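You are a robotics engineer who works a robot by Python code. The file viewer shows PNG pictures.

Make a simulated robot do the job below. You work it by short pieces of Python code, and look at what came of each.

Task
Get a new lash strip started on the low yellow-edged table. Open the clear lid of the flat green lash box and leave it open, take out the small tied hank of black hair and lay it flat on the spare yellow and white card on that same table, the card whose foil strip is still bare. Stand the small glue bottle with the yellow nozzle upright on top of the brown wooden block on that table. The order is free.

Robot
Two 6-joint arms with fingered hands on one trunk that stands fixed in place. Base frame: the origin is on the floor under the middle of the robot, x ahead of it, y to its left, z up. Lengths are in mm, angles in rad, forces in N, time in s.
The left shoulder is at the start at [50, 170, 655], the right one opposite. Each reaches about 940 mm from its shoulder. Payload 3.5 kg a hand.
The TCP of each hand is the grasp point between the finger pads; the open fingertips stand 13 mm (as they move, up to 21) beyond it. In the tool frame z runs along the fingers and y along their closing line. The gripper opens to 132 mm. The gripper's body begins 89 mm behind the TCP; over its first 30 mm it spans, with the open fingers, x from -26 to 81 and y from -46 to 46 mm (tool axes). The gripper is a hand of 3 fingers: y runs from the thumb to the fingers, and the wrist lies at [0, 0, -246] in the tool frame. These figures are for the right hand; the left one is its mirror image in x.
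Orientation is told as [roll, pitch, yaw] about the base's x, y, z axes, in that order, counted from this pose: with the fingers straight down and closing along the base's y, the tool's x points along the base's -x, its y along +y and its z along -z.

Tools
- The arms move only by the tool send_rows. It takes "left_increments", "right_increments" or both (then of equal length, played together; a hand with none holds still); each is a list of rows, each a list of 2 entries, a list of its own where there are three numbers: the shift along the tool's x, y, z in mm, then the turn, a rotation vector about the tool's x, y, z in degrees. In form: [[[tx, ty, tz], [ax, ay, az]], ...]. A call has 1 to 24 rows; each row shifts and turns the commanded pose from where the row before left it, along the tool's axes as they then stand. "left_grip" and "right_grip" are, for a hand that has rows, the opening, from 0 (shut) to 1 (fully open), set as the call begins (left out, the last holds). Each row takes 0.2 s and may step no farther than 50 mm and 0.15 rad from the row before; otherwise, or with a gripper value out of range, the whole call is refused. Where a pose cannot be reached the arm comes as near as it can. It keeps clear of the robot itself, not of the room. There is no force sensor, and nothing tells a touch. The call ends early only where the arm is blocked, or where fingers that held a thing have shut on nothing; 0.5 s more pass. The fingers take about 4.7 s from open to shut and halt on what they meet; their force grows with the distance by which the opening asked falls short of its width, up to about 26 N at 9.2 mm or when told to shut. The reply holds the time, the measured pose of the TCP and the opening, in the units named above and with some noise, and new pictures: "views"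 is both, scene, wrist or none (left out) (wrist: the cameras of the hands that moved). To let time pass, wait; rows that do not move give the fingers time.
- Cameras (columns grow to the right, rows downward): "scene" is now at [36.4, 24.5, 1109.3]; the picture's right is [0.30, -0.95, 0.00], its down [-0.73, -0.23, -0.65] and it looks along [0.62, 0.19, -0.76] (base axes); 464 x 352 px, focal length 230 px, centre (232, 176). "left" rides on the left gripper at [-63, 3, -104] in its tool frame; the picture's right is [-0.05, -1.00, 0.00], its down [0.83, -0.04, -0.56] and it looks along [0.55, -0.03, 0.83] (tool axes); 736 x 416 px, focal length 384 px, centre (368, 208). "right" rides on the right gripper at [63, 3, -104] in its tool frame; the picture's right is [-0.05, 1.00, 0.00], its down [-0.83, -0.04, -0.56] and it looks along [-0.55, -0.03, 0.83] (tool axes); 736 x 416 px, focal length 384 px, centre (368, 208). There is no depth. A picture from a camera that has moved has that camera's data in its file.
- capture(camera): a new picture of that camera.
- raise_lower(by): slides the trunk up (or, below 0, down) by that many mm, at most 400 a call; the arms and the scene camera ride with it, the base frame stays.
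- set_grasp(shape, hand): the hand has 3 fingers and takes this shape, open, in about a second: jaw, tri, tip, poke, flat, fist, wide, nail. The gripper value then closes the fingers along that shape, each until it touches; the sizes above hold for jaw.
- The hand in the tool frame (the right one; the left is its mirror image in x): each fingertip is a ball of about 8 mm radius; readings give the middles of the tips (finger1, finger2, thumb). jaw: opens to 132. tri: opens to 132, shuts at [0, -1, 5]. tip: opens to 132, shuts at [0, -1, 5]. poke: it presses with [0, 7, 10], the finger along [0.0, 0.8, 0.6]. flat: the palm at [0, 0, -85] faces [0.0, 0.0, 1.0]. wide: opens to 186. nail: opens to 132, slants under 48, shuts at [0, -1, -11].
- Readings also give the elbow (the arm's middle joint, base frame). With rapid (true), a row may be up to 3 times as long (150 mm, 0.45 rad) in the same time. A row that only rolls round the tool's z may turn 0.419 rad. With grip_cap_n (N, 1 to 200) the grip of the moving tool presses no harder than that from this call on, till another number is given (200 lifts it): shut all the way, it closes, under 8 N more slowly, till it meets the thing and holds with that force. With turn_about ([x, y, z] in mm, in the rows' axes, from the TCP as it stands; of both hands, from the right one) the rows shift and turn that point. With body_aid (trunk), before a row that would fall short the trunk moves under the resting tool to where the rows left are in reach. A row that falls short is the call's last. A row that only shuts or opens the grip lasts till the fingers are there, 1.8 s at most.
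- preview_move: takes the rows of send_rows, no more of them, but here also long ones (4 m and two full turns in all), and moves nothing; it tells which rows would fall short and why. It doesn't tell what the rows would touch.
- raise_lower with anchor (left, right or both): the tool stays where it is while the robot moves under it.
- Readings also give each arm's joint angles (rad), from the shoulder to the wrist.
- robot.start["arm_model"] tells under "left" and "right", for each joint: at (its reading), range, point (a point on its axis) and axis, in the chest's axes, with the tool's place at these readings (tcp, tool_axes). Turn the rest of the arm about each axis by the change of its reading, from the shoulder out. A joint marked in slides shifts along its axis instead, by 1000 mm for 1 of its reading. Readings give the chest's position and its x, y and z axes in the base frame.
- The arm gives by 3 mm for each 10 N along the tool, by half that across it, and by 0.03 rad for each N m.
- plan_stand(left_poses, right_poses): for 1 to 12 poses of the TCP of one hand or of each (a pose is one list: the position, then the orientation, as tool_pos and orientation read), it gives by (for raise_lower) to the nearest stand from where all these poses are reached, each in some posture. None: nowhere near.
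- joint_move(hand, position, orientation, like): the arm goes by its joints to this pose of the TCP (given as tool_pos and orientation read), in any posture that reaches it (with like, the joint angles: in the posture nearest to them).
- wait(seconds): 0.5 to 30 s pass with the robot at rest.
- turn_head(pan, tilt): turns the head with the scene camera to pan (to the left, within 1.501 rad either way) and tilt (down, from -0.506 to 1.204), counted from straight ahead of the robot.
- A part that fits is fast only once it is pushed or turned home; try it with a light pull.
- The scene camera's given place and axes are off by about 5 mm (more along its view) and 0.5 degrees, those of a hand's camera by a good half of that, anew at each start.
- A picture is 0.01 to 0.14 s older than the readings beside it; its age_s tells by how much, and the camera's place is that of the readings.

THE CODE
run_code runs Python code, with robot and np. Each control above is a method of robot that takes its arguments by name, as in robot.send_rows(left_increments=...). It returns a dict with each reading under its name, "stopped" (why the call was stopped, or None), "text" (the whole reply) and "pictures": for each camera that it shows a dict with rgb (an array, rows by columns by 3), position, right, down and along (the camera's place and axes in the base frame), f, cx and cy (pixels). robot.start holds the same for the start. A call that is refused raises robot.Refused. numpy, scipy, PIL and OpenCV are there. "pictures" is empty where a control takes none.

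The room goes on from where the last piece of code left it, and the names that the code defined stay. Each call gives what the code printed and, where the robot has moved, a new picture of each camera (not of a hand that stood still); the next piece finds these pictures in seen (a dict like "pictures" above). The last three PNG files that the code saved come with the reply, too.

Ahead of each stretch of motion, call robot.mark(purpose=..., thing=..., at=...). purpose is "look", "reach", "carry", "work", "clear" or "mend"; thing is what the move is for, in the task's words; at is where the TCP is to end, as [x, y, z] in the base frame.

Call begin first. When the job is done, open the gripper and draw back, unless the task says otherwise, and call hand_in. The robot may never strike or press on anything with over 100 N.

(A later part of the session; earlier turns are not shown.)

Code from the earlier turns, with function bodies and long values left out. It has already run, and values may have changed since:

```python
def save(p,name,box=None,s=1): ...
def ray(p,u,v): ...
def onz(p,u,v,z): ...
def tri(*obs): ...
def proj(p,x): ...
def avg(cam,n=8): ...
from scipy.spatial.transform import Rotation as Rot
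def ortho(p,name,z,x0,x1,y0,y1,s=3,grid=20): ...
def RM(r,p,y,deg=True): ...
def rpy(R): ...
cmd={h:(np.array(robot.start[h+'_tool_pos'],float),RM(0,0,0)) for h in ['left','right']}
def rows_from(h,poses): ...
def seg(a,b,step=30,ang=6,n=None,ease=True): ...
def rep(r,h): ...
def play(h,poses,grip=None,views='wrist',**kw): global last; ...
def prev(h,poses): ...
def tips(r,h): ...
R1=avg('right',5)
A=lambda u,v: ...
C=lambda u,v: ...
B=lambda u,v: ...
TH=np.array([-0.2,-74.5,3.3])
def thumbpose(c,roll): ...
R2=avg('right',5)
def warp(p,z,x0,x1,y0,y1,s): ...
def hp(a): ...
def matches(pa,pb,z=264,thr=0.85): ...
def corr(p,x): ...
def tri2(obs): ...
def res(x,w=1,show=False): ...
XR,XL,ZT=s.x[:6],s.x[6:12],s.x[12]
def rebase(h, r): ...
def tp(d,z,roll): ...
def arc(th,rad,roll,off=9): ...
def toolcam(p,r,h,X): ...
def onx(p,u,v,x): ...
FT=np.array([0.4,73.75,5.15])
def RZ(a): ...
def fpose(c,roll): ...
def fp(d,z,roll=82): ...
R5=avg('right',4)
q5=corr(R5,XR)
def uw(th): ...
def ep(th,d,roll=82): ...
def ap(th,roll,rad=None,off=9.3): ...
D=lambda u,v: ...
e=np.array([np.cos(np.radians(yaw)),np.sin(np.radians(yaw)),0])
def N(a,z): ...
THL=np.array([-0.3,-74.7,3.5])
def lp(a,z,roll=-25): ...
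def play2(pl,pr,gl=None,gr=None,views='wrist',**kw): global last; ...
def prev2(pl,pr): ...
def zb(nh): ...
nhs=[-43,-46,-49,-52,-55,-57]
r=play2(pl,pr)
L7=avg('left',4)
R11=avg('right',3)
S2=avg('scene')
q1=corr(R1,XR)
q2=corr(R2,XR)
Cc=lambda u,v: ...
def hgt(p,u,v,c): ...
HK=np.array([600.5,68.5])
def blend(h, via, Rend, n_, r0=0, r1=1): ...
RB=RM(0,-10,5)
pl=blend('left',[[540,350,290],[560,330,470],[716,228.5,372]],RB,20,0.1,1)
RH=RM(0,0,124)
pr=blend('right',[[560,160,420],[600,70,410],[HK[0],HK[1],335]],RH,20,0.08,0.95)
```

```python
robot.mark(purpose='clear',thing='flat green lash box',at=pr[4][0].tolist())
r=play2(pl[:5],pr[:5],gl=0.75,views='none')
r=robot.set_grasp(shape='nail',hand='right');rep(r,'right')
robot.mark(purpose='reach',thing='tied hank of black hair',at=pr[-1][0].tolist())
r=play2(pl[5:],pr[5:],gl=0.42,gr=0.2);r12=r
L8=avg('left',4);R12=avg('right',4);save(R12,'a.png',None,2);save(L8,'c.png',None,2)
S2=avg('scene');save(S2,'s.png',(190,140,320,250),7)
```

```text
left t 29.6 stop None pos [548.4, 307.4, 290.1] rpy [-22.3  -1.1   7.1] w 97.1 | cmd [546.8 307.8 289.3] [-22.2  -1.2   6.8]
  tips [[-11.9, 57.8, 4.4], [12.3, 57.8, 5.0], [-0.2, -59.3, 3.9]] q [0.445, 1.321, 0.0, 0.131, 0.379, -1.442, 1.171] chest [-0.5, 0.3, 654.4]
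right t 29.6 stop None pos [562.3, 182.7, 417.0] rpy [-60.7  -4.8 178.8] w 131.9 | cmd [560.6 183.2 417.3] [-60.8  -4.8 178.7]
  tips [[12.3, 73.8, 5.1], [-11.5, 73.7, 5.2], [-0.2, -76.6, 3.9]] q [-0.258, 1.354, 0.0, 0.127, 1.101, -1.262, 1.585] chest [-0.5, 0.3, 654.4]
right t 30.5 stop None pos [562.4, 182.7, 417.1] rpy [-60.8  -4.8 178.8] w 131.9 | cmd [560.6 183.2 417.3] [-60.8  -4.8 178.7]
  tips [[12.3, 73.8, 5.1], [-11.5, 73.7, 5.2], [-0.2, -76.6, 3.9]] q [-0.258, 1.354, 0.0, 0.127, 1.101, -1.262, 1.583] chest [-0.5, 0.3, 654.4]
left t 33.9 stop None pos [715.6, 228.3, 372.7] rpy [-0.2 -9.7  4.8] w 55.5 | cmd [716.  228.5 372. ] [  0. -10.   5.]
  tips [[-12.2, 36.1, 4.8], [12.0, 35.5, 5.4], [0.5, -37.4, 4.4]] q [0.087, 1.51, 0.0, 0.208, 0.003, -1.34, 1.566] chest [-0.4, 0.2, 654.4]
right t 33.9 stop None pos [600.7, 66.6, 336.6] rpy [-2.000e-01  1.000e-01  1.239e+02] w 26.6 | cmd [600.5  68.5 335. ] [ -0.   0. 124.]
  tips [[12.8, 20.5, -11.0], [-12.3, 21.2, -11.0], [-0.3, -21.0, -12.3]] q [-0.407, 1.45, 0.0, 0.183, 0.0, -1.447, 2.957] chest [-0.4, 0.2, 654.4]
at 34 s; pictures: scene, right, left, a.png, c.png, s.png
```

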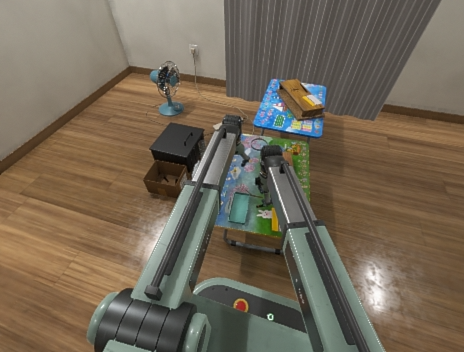

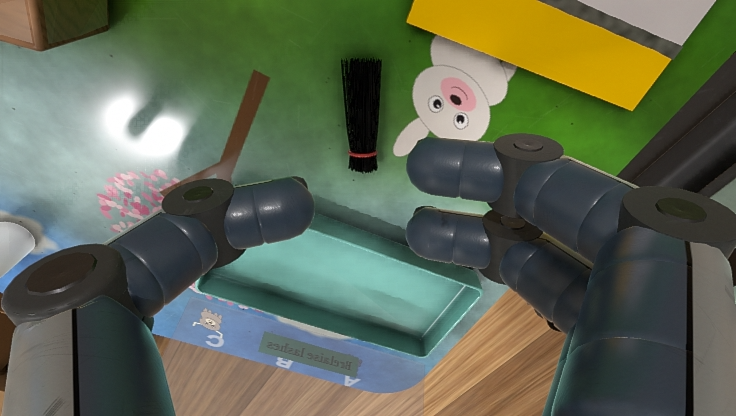

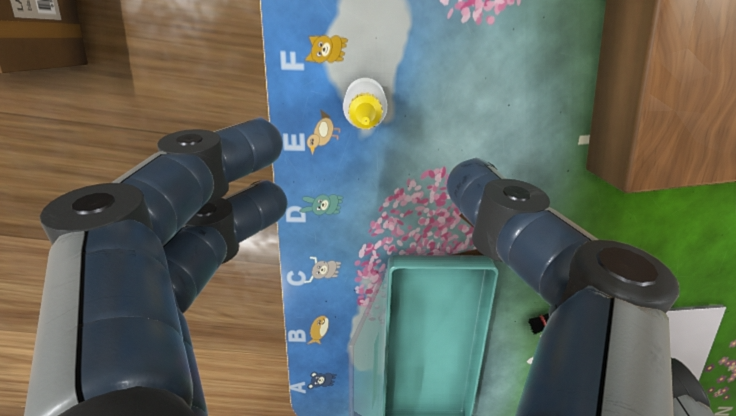

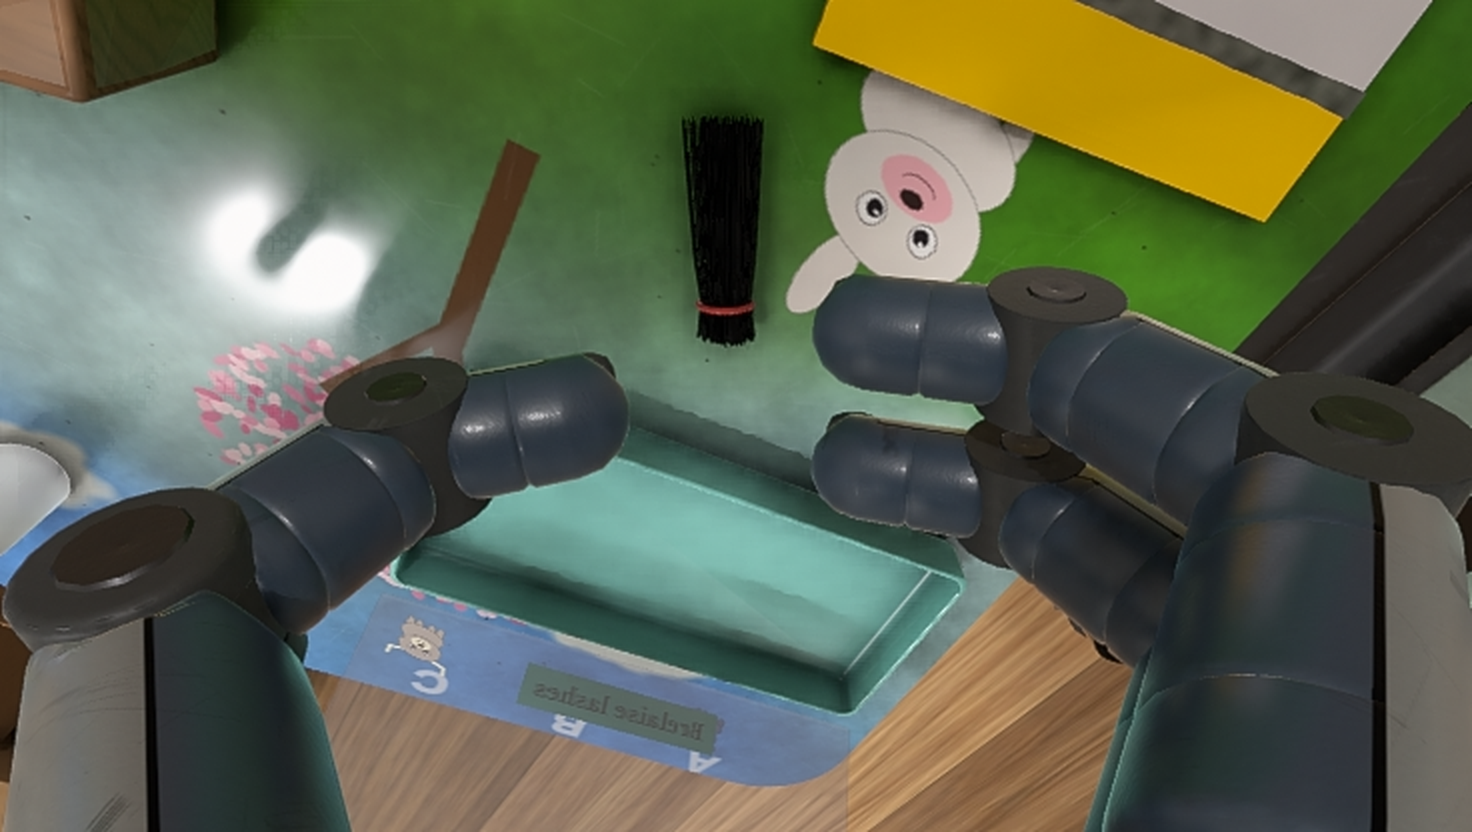

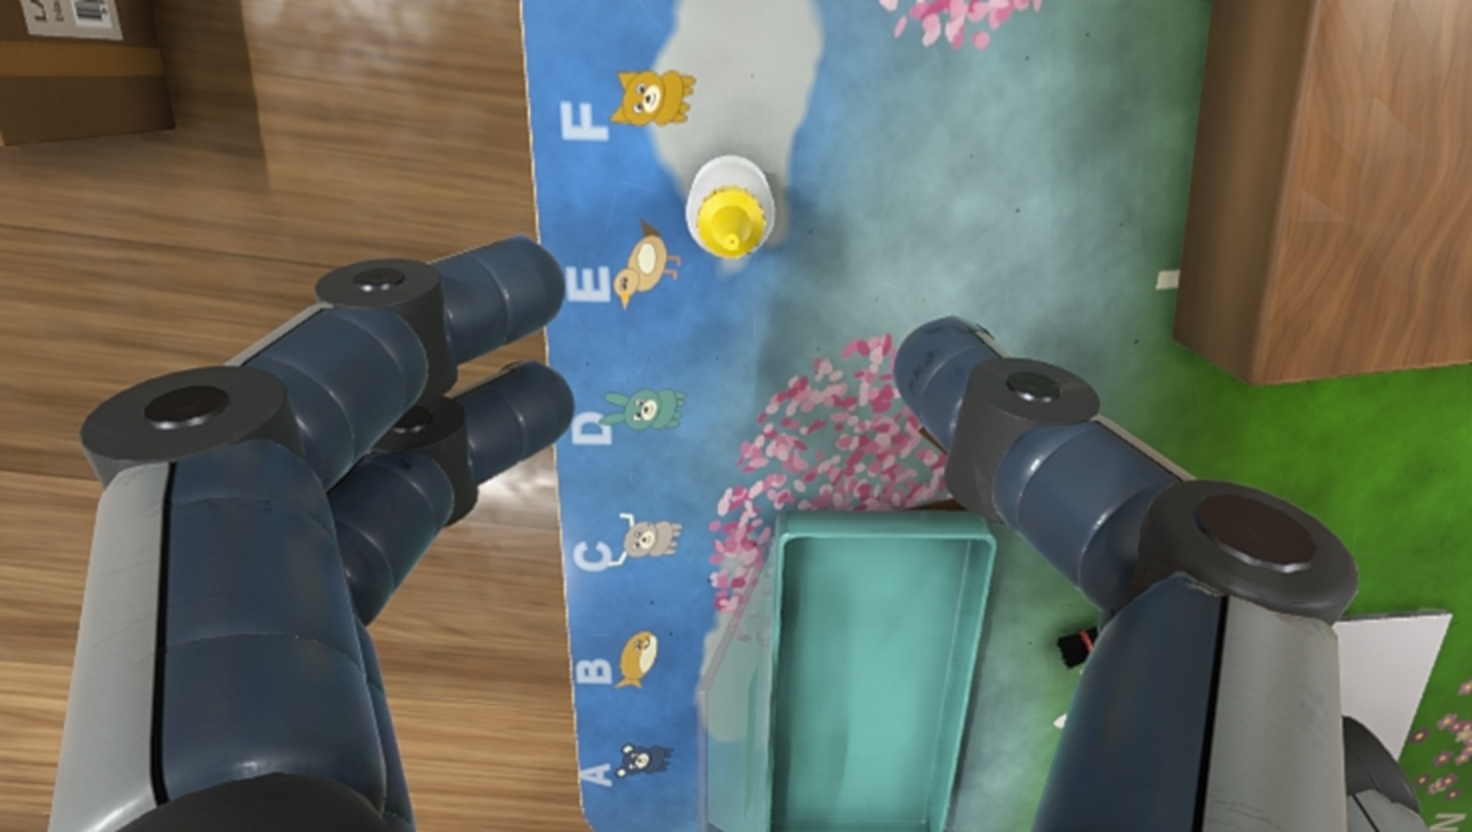

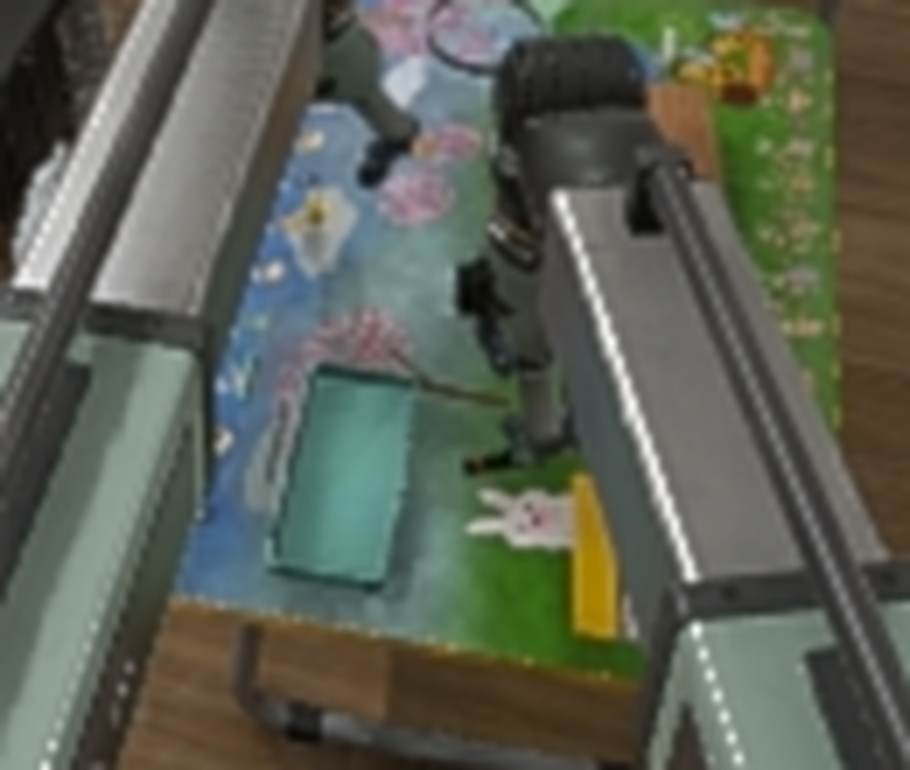

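```python
q12=corr(R12,XR)
print('dot',tri((q12,730/2,359/2),(q1,260+981/12,140+173/12)),tri((q12,730/2,359/2),(q5,666+19.2,85+27.8)))
print('card',tri((q12,813/2,44/2),(q1,487/2,372/2)),tri((q12,1266/2,222/2),(q1,359/2,58/2)))
print('tie',tri((q12,725/2,312/2),(q1,260+715/12,140+322/12)))
hk=[onz(q12,u/2,v/2,273.5) for u,v in [(682,119),(765,119),(754,340),(697,340)]];print(np.round(hk,1),np.mean(hk,0))
print('tips',[(proj(q12,t)*2).round(0) for t in tips(r12,'right')])
ql8=corr(L8,XL)
print('nozzle',onz(ql8,732/2,241/2,335.6),'shoulder',onz(ql8,730.5/2,210/2,301),tri((ql8,366,120.5),Cc(908,580)))
print('tips',[(proj(ql8,t)*2).round(0) for t in tips(r12,'left')])
print('block',onz(ql8,1254/2,385/2,308),tri((ql8,1254/2,385/2),(q1,339.5,305)),tri((q12,80/2,100/2),(q1,339.5,305)),tri((ql8,1174/2,338/2),(q1,332,274.5)))
print('lid corner',tri((q12,378/2,596/2),(ql8,700/2,690/2)))
```

```text
dot (array([584.,  97., 273.]), [2.3, 2.3]) (array([584.1,  98.7, 267.5]), [2.6, 2.6])
card (array([606.1,  25.8, 272.8]), [0.0, 0.0]) (array([500.3,   3.3, 271.9]), [0.1, 0.1])
tie (array([592.1,  81.9, 277.7]), [0.3, 0.3])
[[621.1  51.3 273.5]
 [606.6  42.4 273.5]
 [581.4  86.8 273.5]
 [593.1  94.  273.5]] [600.53247432  68.60214294 273.5       ]
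tips [array([872., 334.]), array([867., 483.]), array([573., 432.])]
nozzle [730.47477189 228.15412835 335.6       ] shoulder [731.01139494 228.21744525 301.        ] (array([730. , 228.7, 335.6]), [0.8, 0.8])
tips [array([495., 285.]), array([516., 412.]), array([943., 377.])]
block [706.57766093  89.58126264 308.        ] (array([706.8,  91.4, 309.5]), [0.5, 0.5]) (array([707. ,  91.5, 308.2]), [0.7, 0.7]) (array([706.8,  91.2, 271.5]), [0.4, 0.4])
lid corner (array([616.4, 208.6, 307.1]), [23.7, 23.7])
at 34 s; pictures: none, as the robot has not moved
```

```python
cmd['right']=(cmd['right'][0]+np.array([0.5,-1.7,1.1]),cmd['right'][1])
RH=RM(0,0,123.3)
path=[(np.array([600.5,68.6,z]),RH) for z in [326,311,296,283,274.5,270,267.6]]
robot.mark(purpose='reach',thing='tied hank of black hair',at=path[-1][0].tolist())
r=play('right',path);r13=r;print(tips(r,'right'))
R13=avg('right',4);save(R13,'a.png',(200,60,540,320),3.5)
```

```text
right t 35.6 stop None pos [599.8, 69.2, 266.5] rpy [-2.000e-01 -1.000e-01  1.234e+02] w 26.6 | cmd [600.5  68.6 267.6] [  0.    0.  123.3]
  tips [[12.8, 20.5, -11.0], [-12.3, 21.2, -11.0], [-0.3, -21.0, -12.3]] q [-0.41, 1.34, 0.0, 0.195, 0.002, -1.337, 2.967] chest [-0.4, 0.2, 654.4]
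[[589.68498371  47.20329361 277.40510676]
 [575.29868272  67.78323157 277.42740677]
 [617.14092718  80.96027016 278.88419518]]
at 36 s; pictures: scene, right, a.png
```

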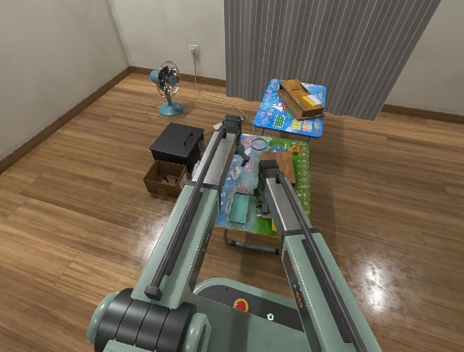

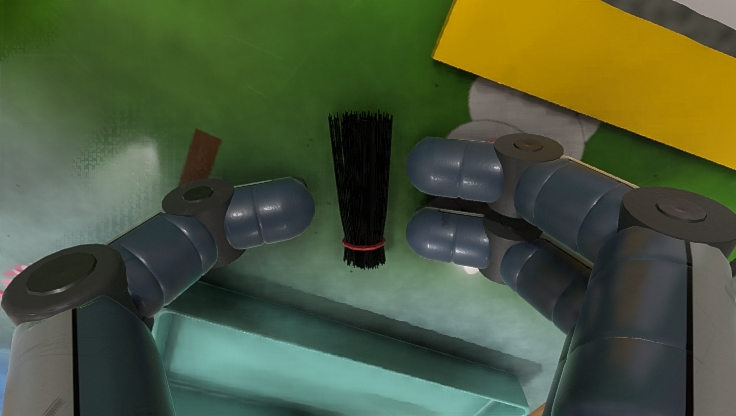

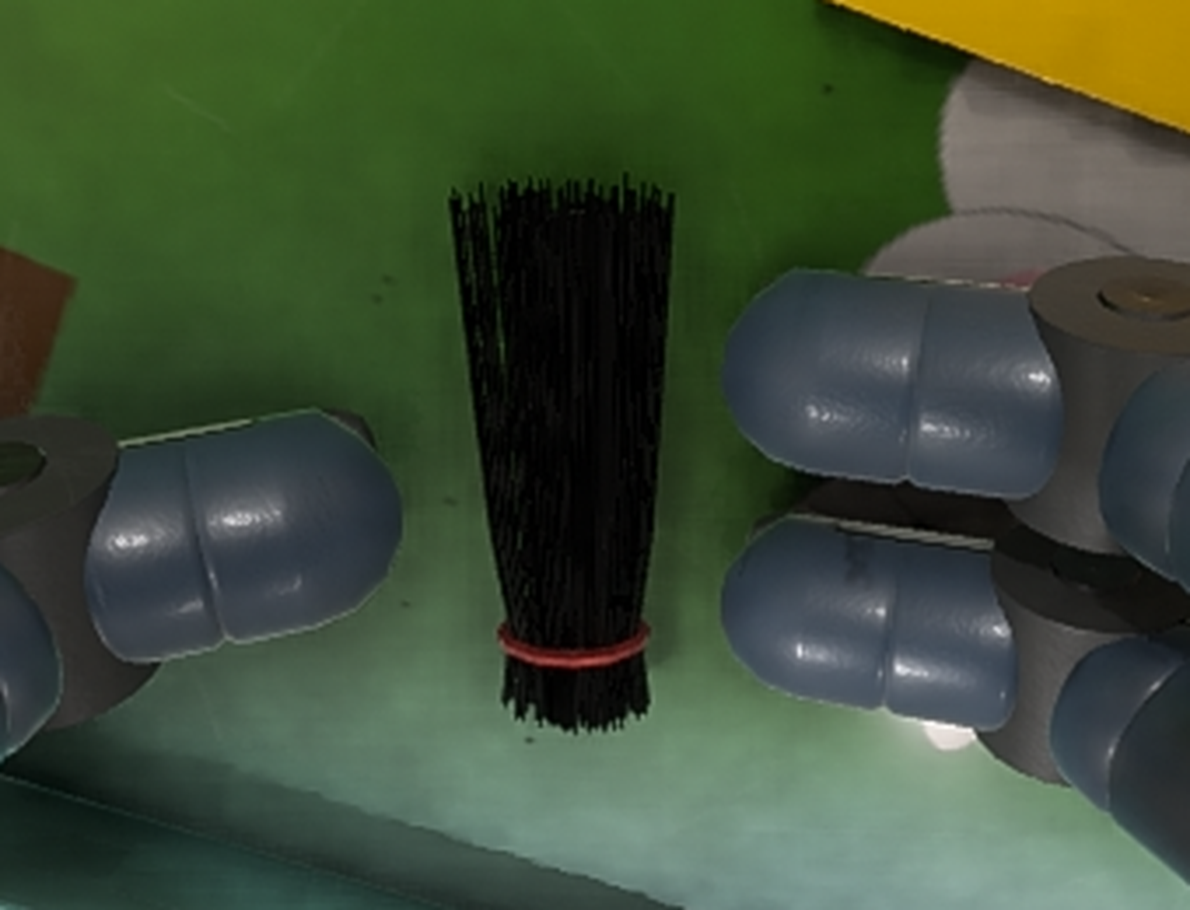

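```python
q13=corr(R13,XR);E=lambda u,v:(q13,200+u/3.5,60+v/3.5)
print(tri((q12,410,41),E(828,89)),tri((q12,365,179.5),E(529,741)),tri((q12,270,78),E(76,279)),tri((q1,623/2,438/2),E(76,279)))
print('card',tri((q12,813/2,44/2),(q13,432,58)),tri((q1,487/2,372/2),(q13,432,58)))
```

```text
(array([601.7,  29.5, 278.7]), [0.8, 0.8]) (array([585.9,  94. , 275.4]), [1.9, 1.9]) (array([643. ,  76.4, 265.4]), [0.5, 0.5]) (array([642.3,  74.3, 270.5]), [0.8, 0.8])
card (array([607.4,  24.4, 283.5]), [0.7, 0.7]) (array([605.1,  25.4, 274.3]), [0.6, 0.6])
at 36 s; pictures: none, as the robot has not moved
```

```python
robot.mark(purpose='reach',thing='tied hank of black hair',at=[600.5,68.6,266])
g=(np.array([600.5,68.6,267.0]),RH)
r=play('right',[g]*6,grip=0,grip_cap_n=5);r14=r;print(tips(r,'right'))
R14=avg('right',3);save(R14,'a.png',(200,60,540,320),3.5)
```

```text
right t 37.8 stop None pos [599.8, 69.3, 266.1] rpy [-2.000e-01 -1.000e-01  1.234e+02] w 10.7 | cmd [600.5  68.6 267. ] [  0.    0.  123.3]
  tips [[12.6, 11.5, -11.0], [-11.9, 12.8, -11.1], [0.0, -15.4, -12.2]] q [-0.41, 1.34, 0.0, 0.195, 0.0, -1.337, 2.967] chest [-0.5, 0.2, 654.4]
[[597.09224683  52.41906751 277.04130665]
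 [582.53443701  72.16763559 277.16060581]
 [612.62877454  77.7307922  278.36149611]]
at 38 s; pictures: scene, right, a.png
```

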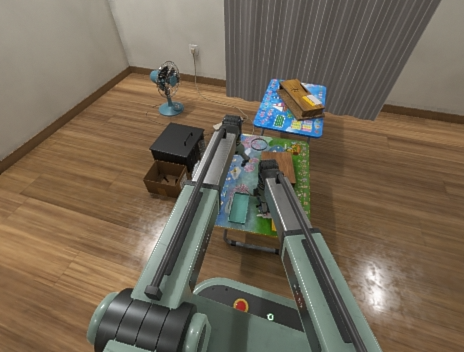

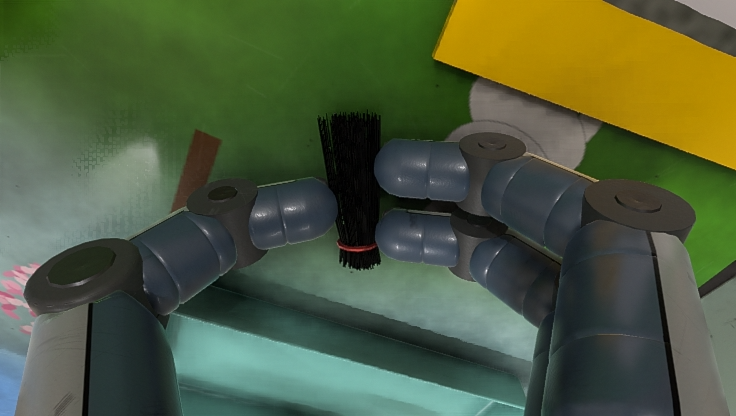

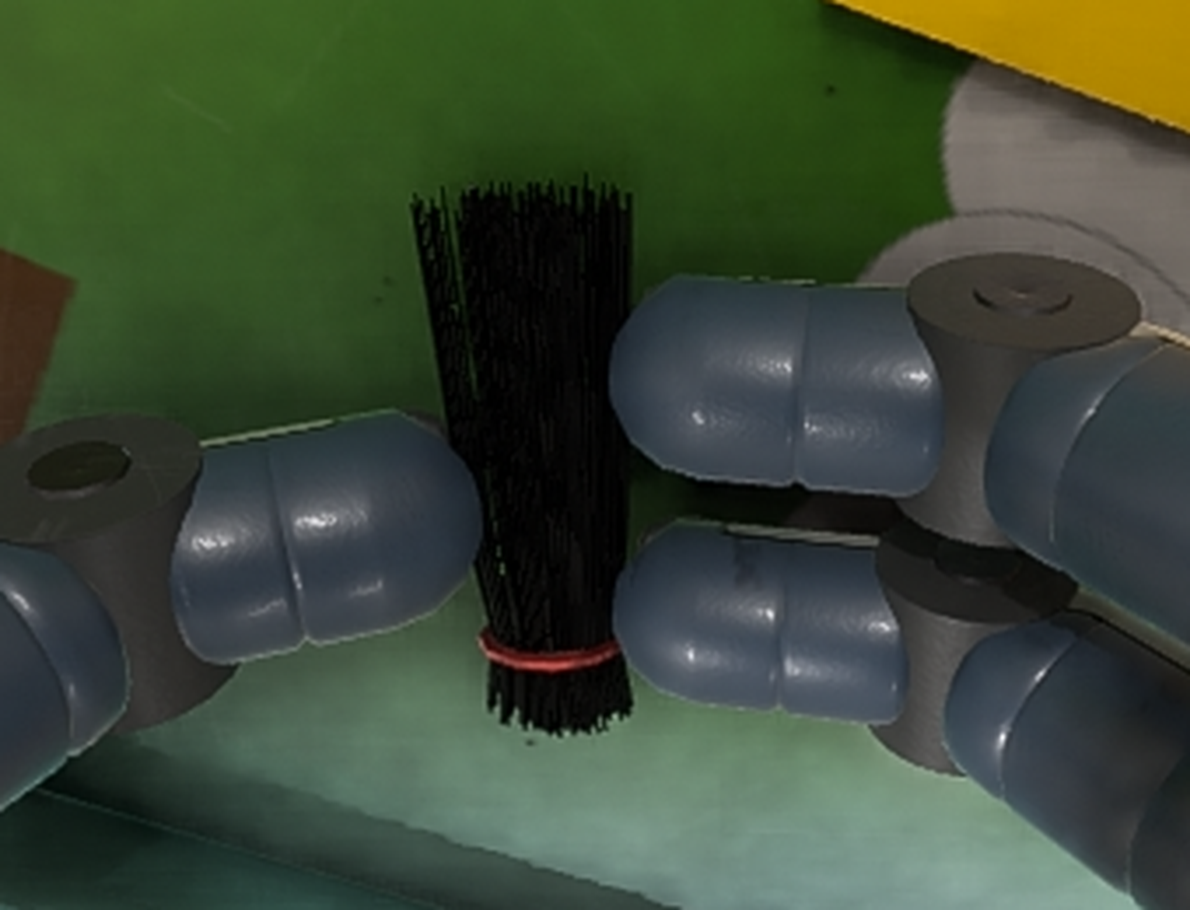

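```python
robot.mark(purpose='carry',thing='tied hank of black hair',at=[600.5,68.6,295])
r=play('right',[(np.array([600.5,68.6,z]),RH) for z in (271,279,287,295)]);r15=r
R15=avg('right',3);save(R15,'a.png',(200,60,540,320),3)
```

```text
right t 39.2 stop None pos [600.8, 69.6, 293.0] rpy [-2.000e-01 -1.000e-01  1.234e+02] w 10.7 | cmd [600.5  68.6 295. ] [  0.    0.  123.3]
  tips [[12.6, 11.5, -11.0], [-11.9, 12.8, -11.1], [0.0, -15.4, -12.2]] q [-0.41, 1.382, 0.0, 0.19, 0.0, -1.379, 2.969] chest [-0.4, 0.2, 654.4]
at 39 s; pictures: scene, right, a.png
```

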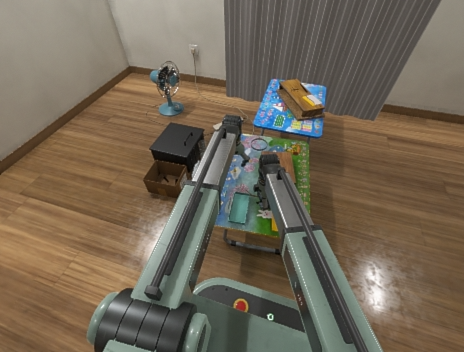

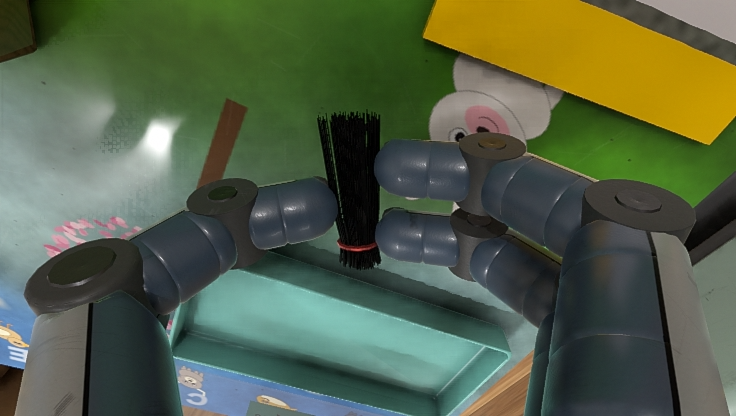

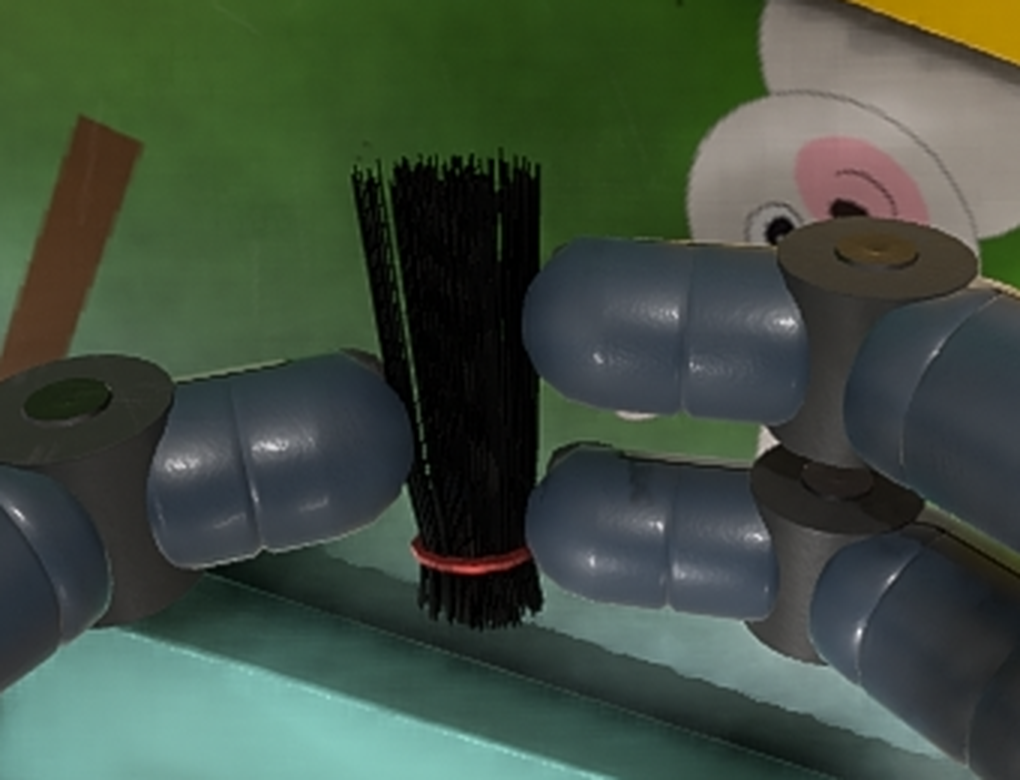

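```python
CARD=np.array([560.,-21.5])
path=blend('right',[[592,50,308],[560,-21.5,315],[CARD[0],CARD[1],279]],RH,7)+[(np.array([*CARD,z]),RH) for z in (273,270.7,269.6)]
robot.mark(purpose='carry',thing='tied hank of black hair',at=[560,-21.5,268.6])
r=play('right',path);r16=r
R16=avg('right',3);save(R16,'a.png',None,2)
```

```text
right t 41.4 stop None pos [560.8, -21.2, 269.4] rpy [-2.000e-01 -1.000e-01  1.234e+02] w 10.9 | cmd [560.  -21.5 269.6] [  0.    0.  123.3]
  tips [[12.6, 11.5, -11.0], [-11.9, 12.8, -11.1], [0.0, -15.4, -12.2]] q [-0.283, 1.318, 0.0, 0.127, 0.002, -1.312, 2.84] chest [-0.5, 0.2, 654.4]
at 41 s; pictures: scene, right, a.png
```

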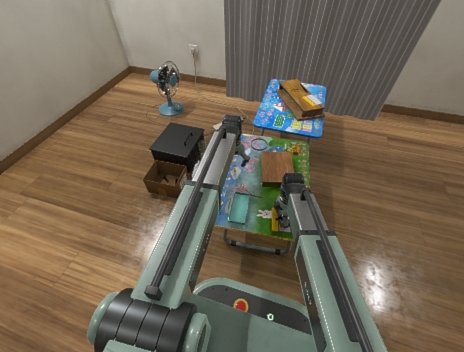

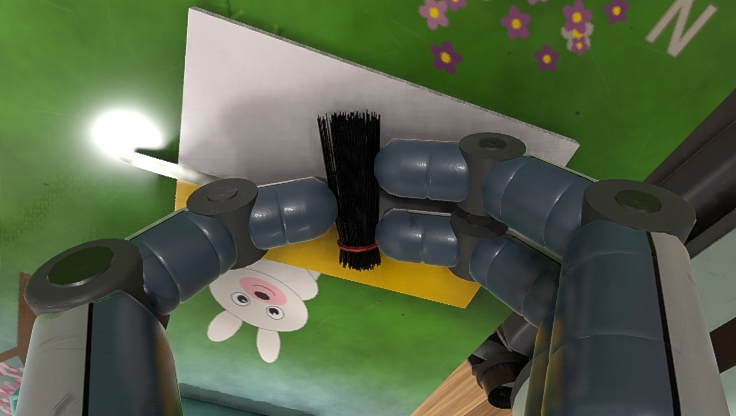

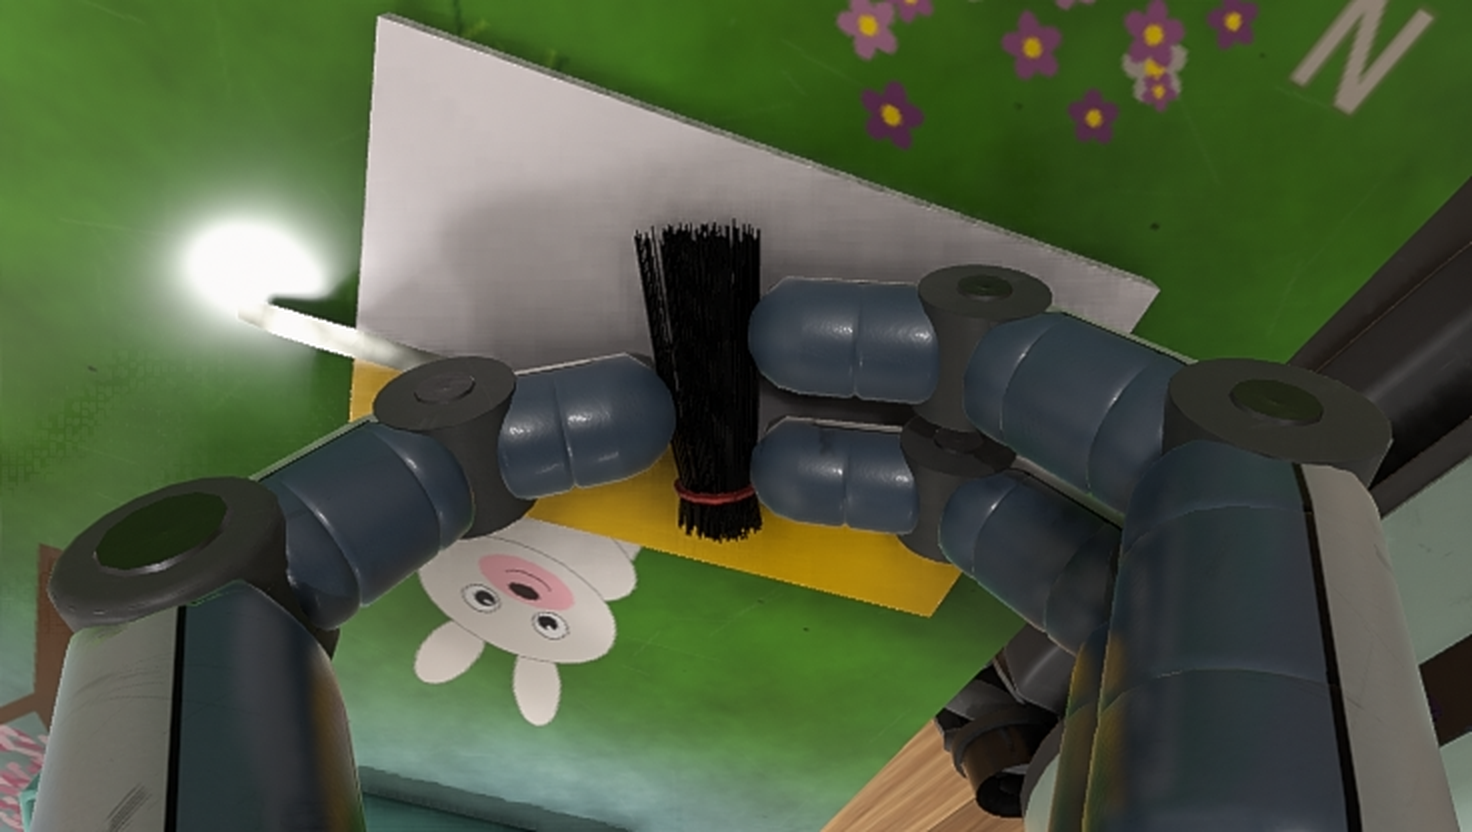

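```python
robot.mark(purpose='clear',thing='tied hank of black hair',at=[590,-110,410])
r=play('right',[(np.array([*CARD,269.4]),RH)]*3,grip=0.2,views='none')
path=blend('right',[[560,-21.5,340],[565,-40,390],[590,-110,410]],RH,9)
r=play('right',path[:2],grip=0.3,views='none')
r=play('right',path[2:],grip=0.8);r17=r
R17=avg('right',3);save(R17,'a.png',None,2)
```

```text
right t 43.5 stop None pos [560.2, -21.1, 271.1] rpy [-2.000e-01 -1.000e-01  1.234e+02] w 28.4 | cmd [560.  -21.5 269.4] [  0.    0.  123.3]
  tips [[11.7, 21.8, -10.5], [-11.8, 21.4, -10.3], [-0.6, -24.2, -12.7]] q [-0.283, 1.318, 0.0, 0.127, 0.002, -1.314, 2.84] chest [-0.6, 0.2, 654.4]
right t 44.5 stop None pos [560.9, -24.4, 304.4] rpy [-2.000e-01 -1.000e-01  1.234e+02] w 40.6 | cmd [560.5 -23.4 304.4] [  0.    0.  123.3]
  tips [[12.4, 27.7, -11.1], [-12.4, 27.3, -10.3], [-0.2, -28.2, -11.9]] q [-0.278, 1.379, 0.0, 0.12, 0.002, -1.374, 2.836] chest [-0.4, 0.2, 654.3]
right t 46.6 stop None pos [590.7, -110.3, 410.0] rpy [-2.000e-01 -1.000e-01  1.234e+02] w 104.6 | cmd [ 590. -110.  410.] [  0.    0.  123.3]
  tips [[12.5, 61.0, 4.7], [-12.4, 60.9, 4.5], [-0.7, -62.2, 4.4]] q [-0.112, 1.574, 0.0, 0.124, 0.002, -1.571, 2.67] chest [-0.4, 0.1, 654.4]
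at 47 s; pictures: scene, right, a.png
```

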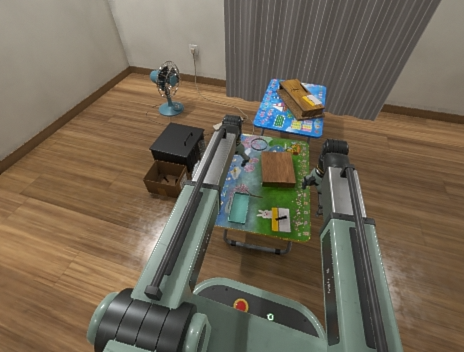

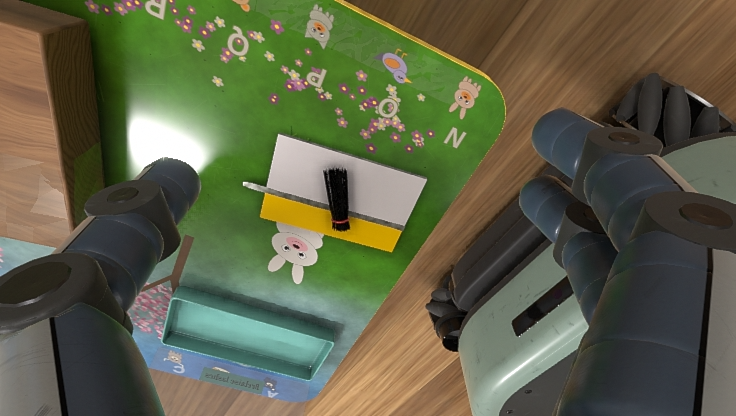

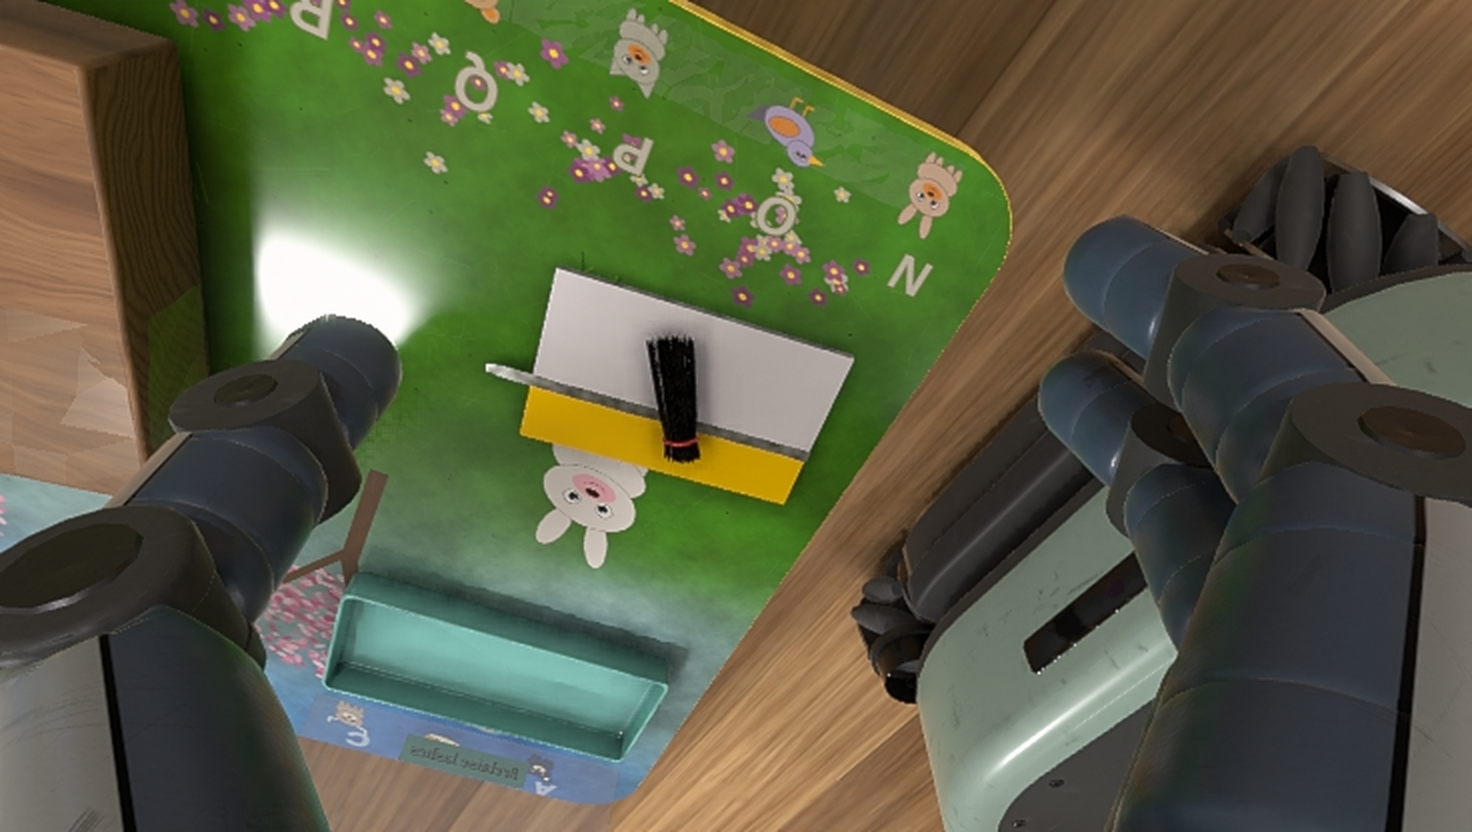

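```python
cmd['left']=(cmd['left'][0]+np.array([0,-0.2,0.5]),cmd['left'][1])
G=np.array([729.6,226.7,297.])
path=blend('left',[[726,227,350],[729.6,226.7,325],G],RB,7)
prev('left',path+seg(path[-1],([729.6,226.7,350],RB),n=2)+seg((np.array([729.6,226.7,350]),RB),([772,48,336],RM(0,-10,-9.6)),n=6))
robot.mark(purpose='reach',thing='glue bottle with the yellow nozzle',at=G.tolist())
r=play('left',path,grip=0.3);r18=r;print(tips(r,'left'))
L9=avg('left',3);save(L9,'c.png',(200,60,540,320),3.5)
```

```text
every row is in reach
left fingertips at the last pose, as now bent (base frame): [[791.0, 81.0, 333.0], [768.0, 85.0, 329.0], [767.0, 11.0, 332.0]]
left t 48.4 stop None pos [729.4, 225.7, 297.3] rpy [-0.2 -9.7  4.8] w 39.1 | cmd [729.6 226.7 297. ] [ -0. -10.   5.]
  tips [[-12.2, 25.9, 4.6], [12.2, 27.4, 4.3], [-0.2, -28.3, 4.1]] q [0.084, 1.395, 0.0, 0.23, 0.003, -1.225, 1.571] chest [-0.4, 0.1, 654.4]
[[740.02750192 252.55491173 294.71544608]
 [715.88418368 252.05277571 290.90125626]
 [732.6122695  197.55324294 293.40366949]]
at 48 s; pictures: scene, left, c.png
```

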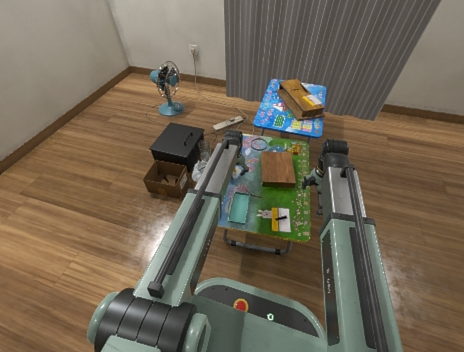

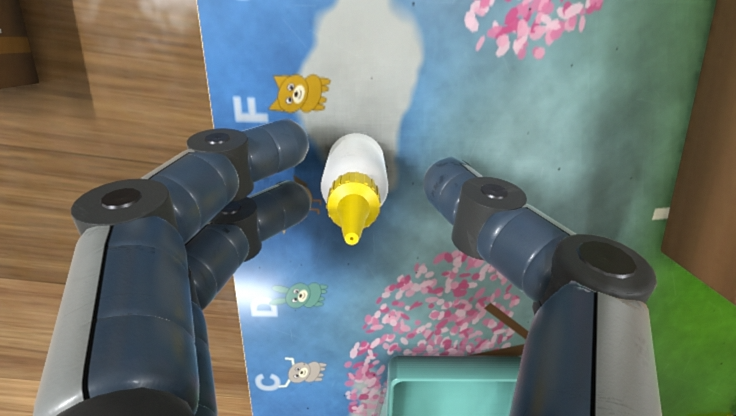

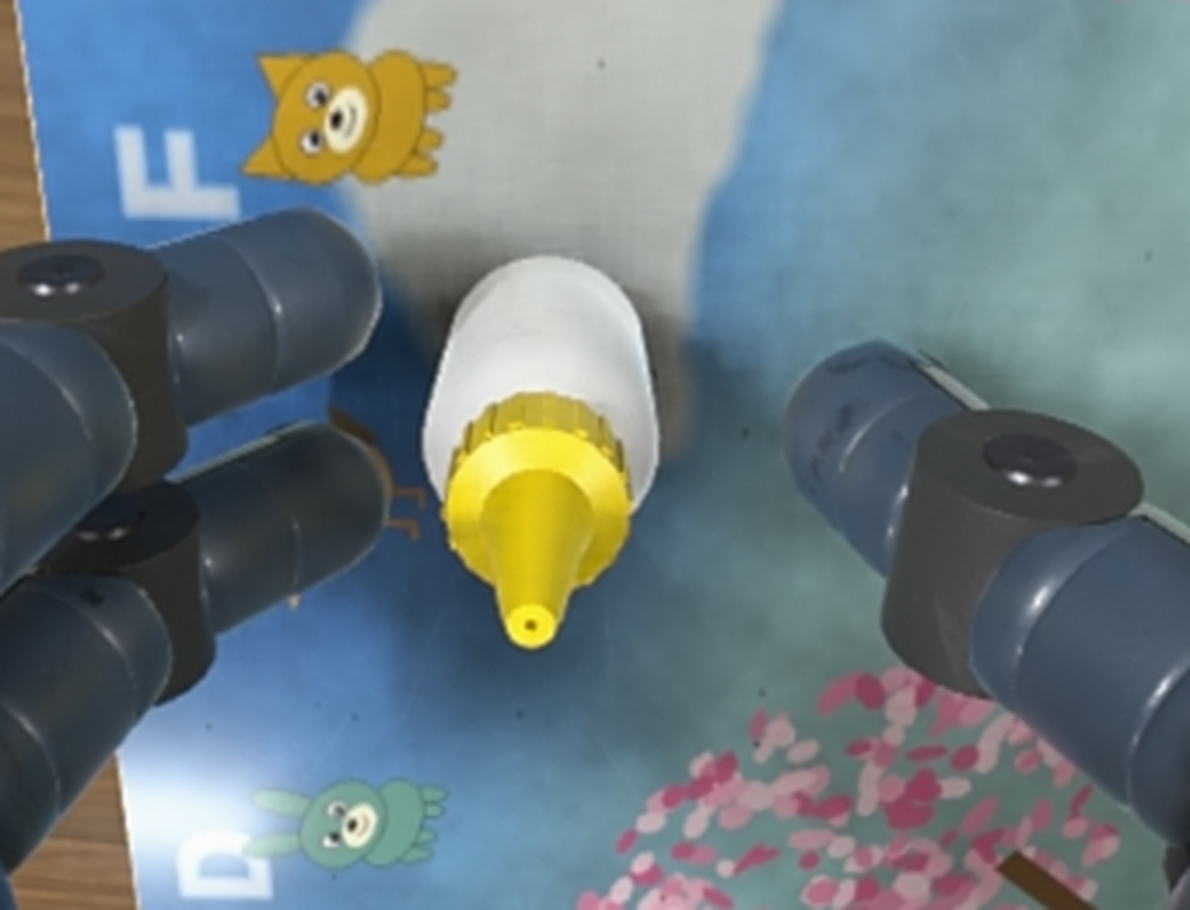

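```python
q9=corr(L9,XL);F=lambda u,v:(q9,200+u/3.5,60+v/3.5)
print('nozzle',onz(*F(531,625),335.6),'shoulder',onz(*F(541,432),301),'base',onz(*F(550,350),270))
T=tips(r18,'left');print([((proj(q9,t)-[200,60])*3.5).round(0) for t in T])
obs=[onz(*F(u,v),t[2]) for (u,v),t in zip([(297,290),(313,497),(872,432)],T)];print(np.round(obs,1))
b=onz(*F(541,432),301);a=np.array([np.cos(np.radians(4.8)),np.sin(np.radians(4.8)),0]);c=np.array([-a[1],a[0],0])
print([(round((o-b)@a,1),round((o-b)@c,1)) for o in obs],[(round((o-b)@a,1),round((o-b)@c,1)) for o in T])
```

```text
nozzle [732.04803126 228.63525223 335.6       ] shoulder [732.53065881 228.6231495  301.        ] base [730.70217006 227.92249994 270.        ]
[array([285., 296.]), array([286., 524.]), array([868., 444.])]
[[740.7 251.5 294.7]
 [719.2 249.6 290.9]
 [733.8 197.4 293.4]]
[(np.float64(10.0), np.float64(22.2)), (np.float64(-11.6), np.float64(22.0)), (np.float64(-1.3), np.float64(-31.2))] [(np.float64(9.5), np.float64(23.2)), (np.float64(-14.6), np.float64(24.7)), (np.float64(-2.5), np.float64(-31.0))]
at 48 s; pictures: none, as the robot has not moved
```

```python
G=G+[1.0,1.1,-0.5]
robot.mark(purpose='reach',thing='glue bottle with the yellow nozzle',at=G.tolist())
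r=play('left',[(G,RB)]*7,grip=0,grip_cap_n=4);r19=r;print(tips(r,'left'))
L10=avg('left',3);save(L10,'c.png',(200,60,540,320),3.5)
```

```text
left t 50.2 stop None pos [731.8, 226.6, 297.7] rpy [-0.1 -9.8  4.7] w 11.8 | cmd [730.6 227.8 296.5] [ -0. -10.   5.]
  tips [[-12.2, 11.2, 5.3], [12.3, 13.0, 5.6], [0.0, -17.4, 3.8]] q [0.086, 1.395, 0.0, 0.232, 0.003, -1.223, 1.567] chest [-0.4, 0.1, 654.4]
[[743.76782382 238.81066902 294.53128493]
 [719.61038031 238.63076977 290.0630012 ]
 [733.86438304 209.303406   293.98972256]]
at 50 s; pictures: scene, left, c.png
```

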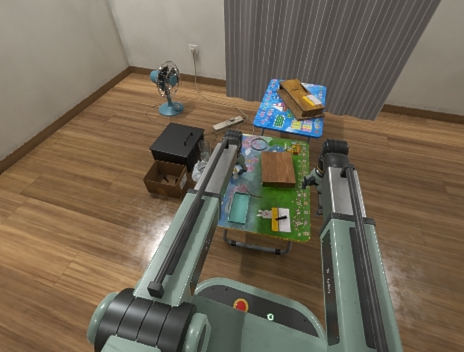

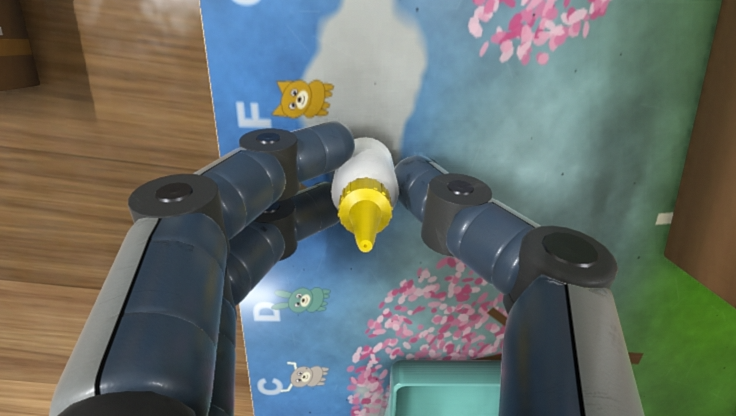

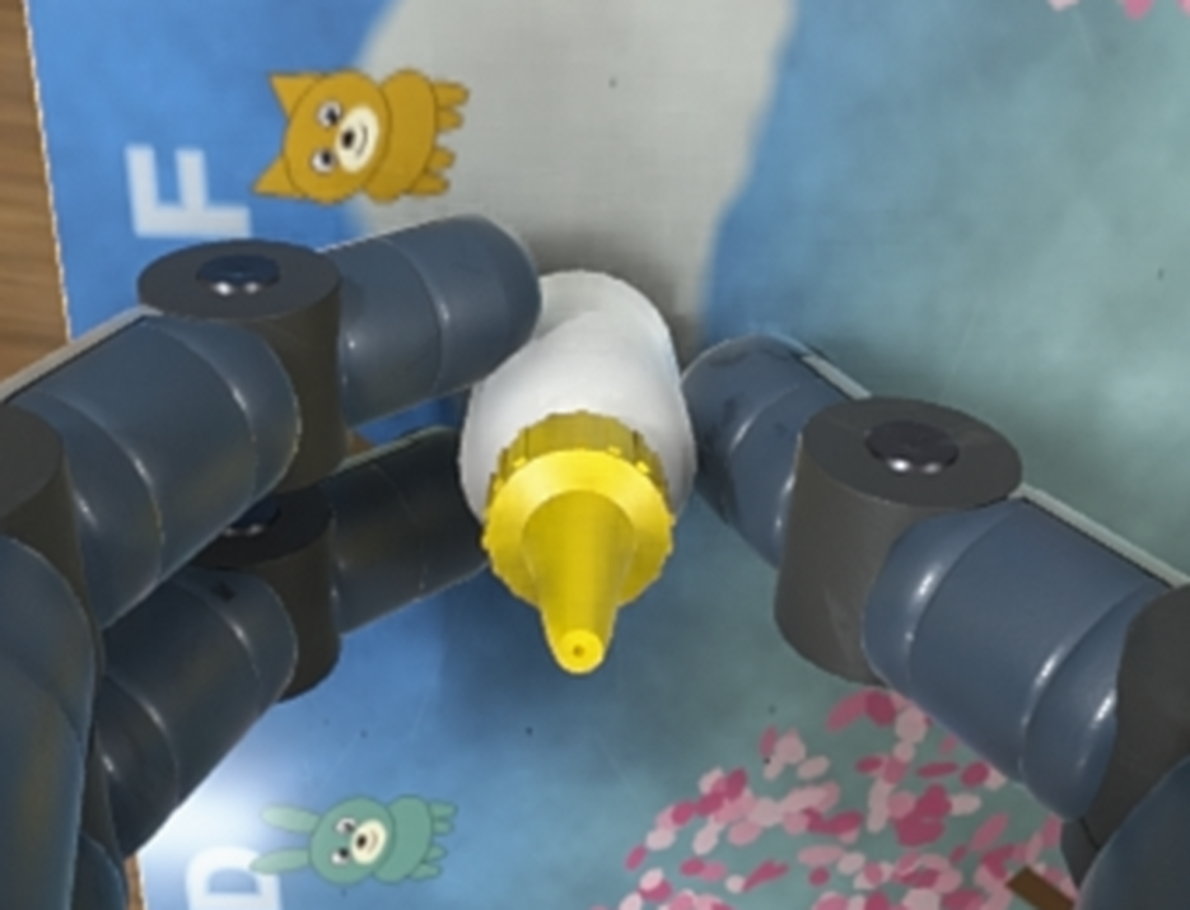

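```python
RP=RM(0,-10,-9.6);PL=np.array([773,46.])
path=[(G+[0,0,6],RB),(G+[0,0,18],RB)]
keep=cmd['left'];cmd['left']=path[-1]
path+=blend('left',[[731,226,390],[765,75,385],[PL[0],PL[1],353]],RP,11)
cmd['left']=keep
print([p.round(0).tolist() for p,R in path]);prev('left',path+[(np.array([*PL,334]),RP)])
robot.mark(purpose='carry',thing='glue bottle with the yellow nozzle',at=[773,46,336])
r=play('left',path);r20=r
L11=avg('left',4);save(L11,'c.png',None,2)
R18=avg('right',3);save(R18,'a.png',(0,0,200,300),3)
S2=avg('scene');save(S2,'s.png',(230,120,330,210),8)
```

```text
[[731.0, 228.0, 302.0], [731.0, 228.0, 314.0], [731.0, 226.0, 327.0], [732.0, 220.0, 341.0], [735.0, 207.0, 354.0], [740.0, 187.0, 365.0], [746.0, 161.0, 372.0], [752.0, 133.0, 375.0], [759.0, 105.0, 374.0], [764.0, 82.0, 370.0], [769.0, 64.0, 364.0], [771.0, 52.0, 358.0], [773.0, 46.0, 353.0]]
every row is in reach
left fingertips at the last pose, as now bent (base frame): [[788.0, 56.0, 330.0], [765.0, 62.0, 326.0], [771.0, 29.0, 330.0]]
left t 53.4 stop None pos [771.6, 47.9, 353.9] rpy [-0.2 -9.8 -9.5] w 12.4 | cmd [773.  46. 353.] [  0.  -10.   -9.6]
  tips [[-12.2, 11.2, 5.3], [11.7, 15.7, 5.6], [0.0, -17.4, 3.8]] q [-0.168, 1.487, 0.0, 0.272, 0.002, -1.314, 1.574] chest [-0.4, 0.0, 654.4]
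at 53 s; pictures: scene, left, c.png, a.png, s.png
```

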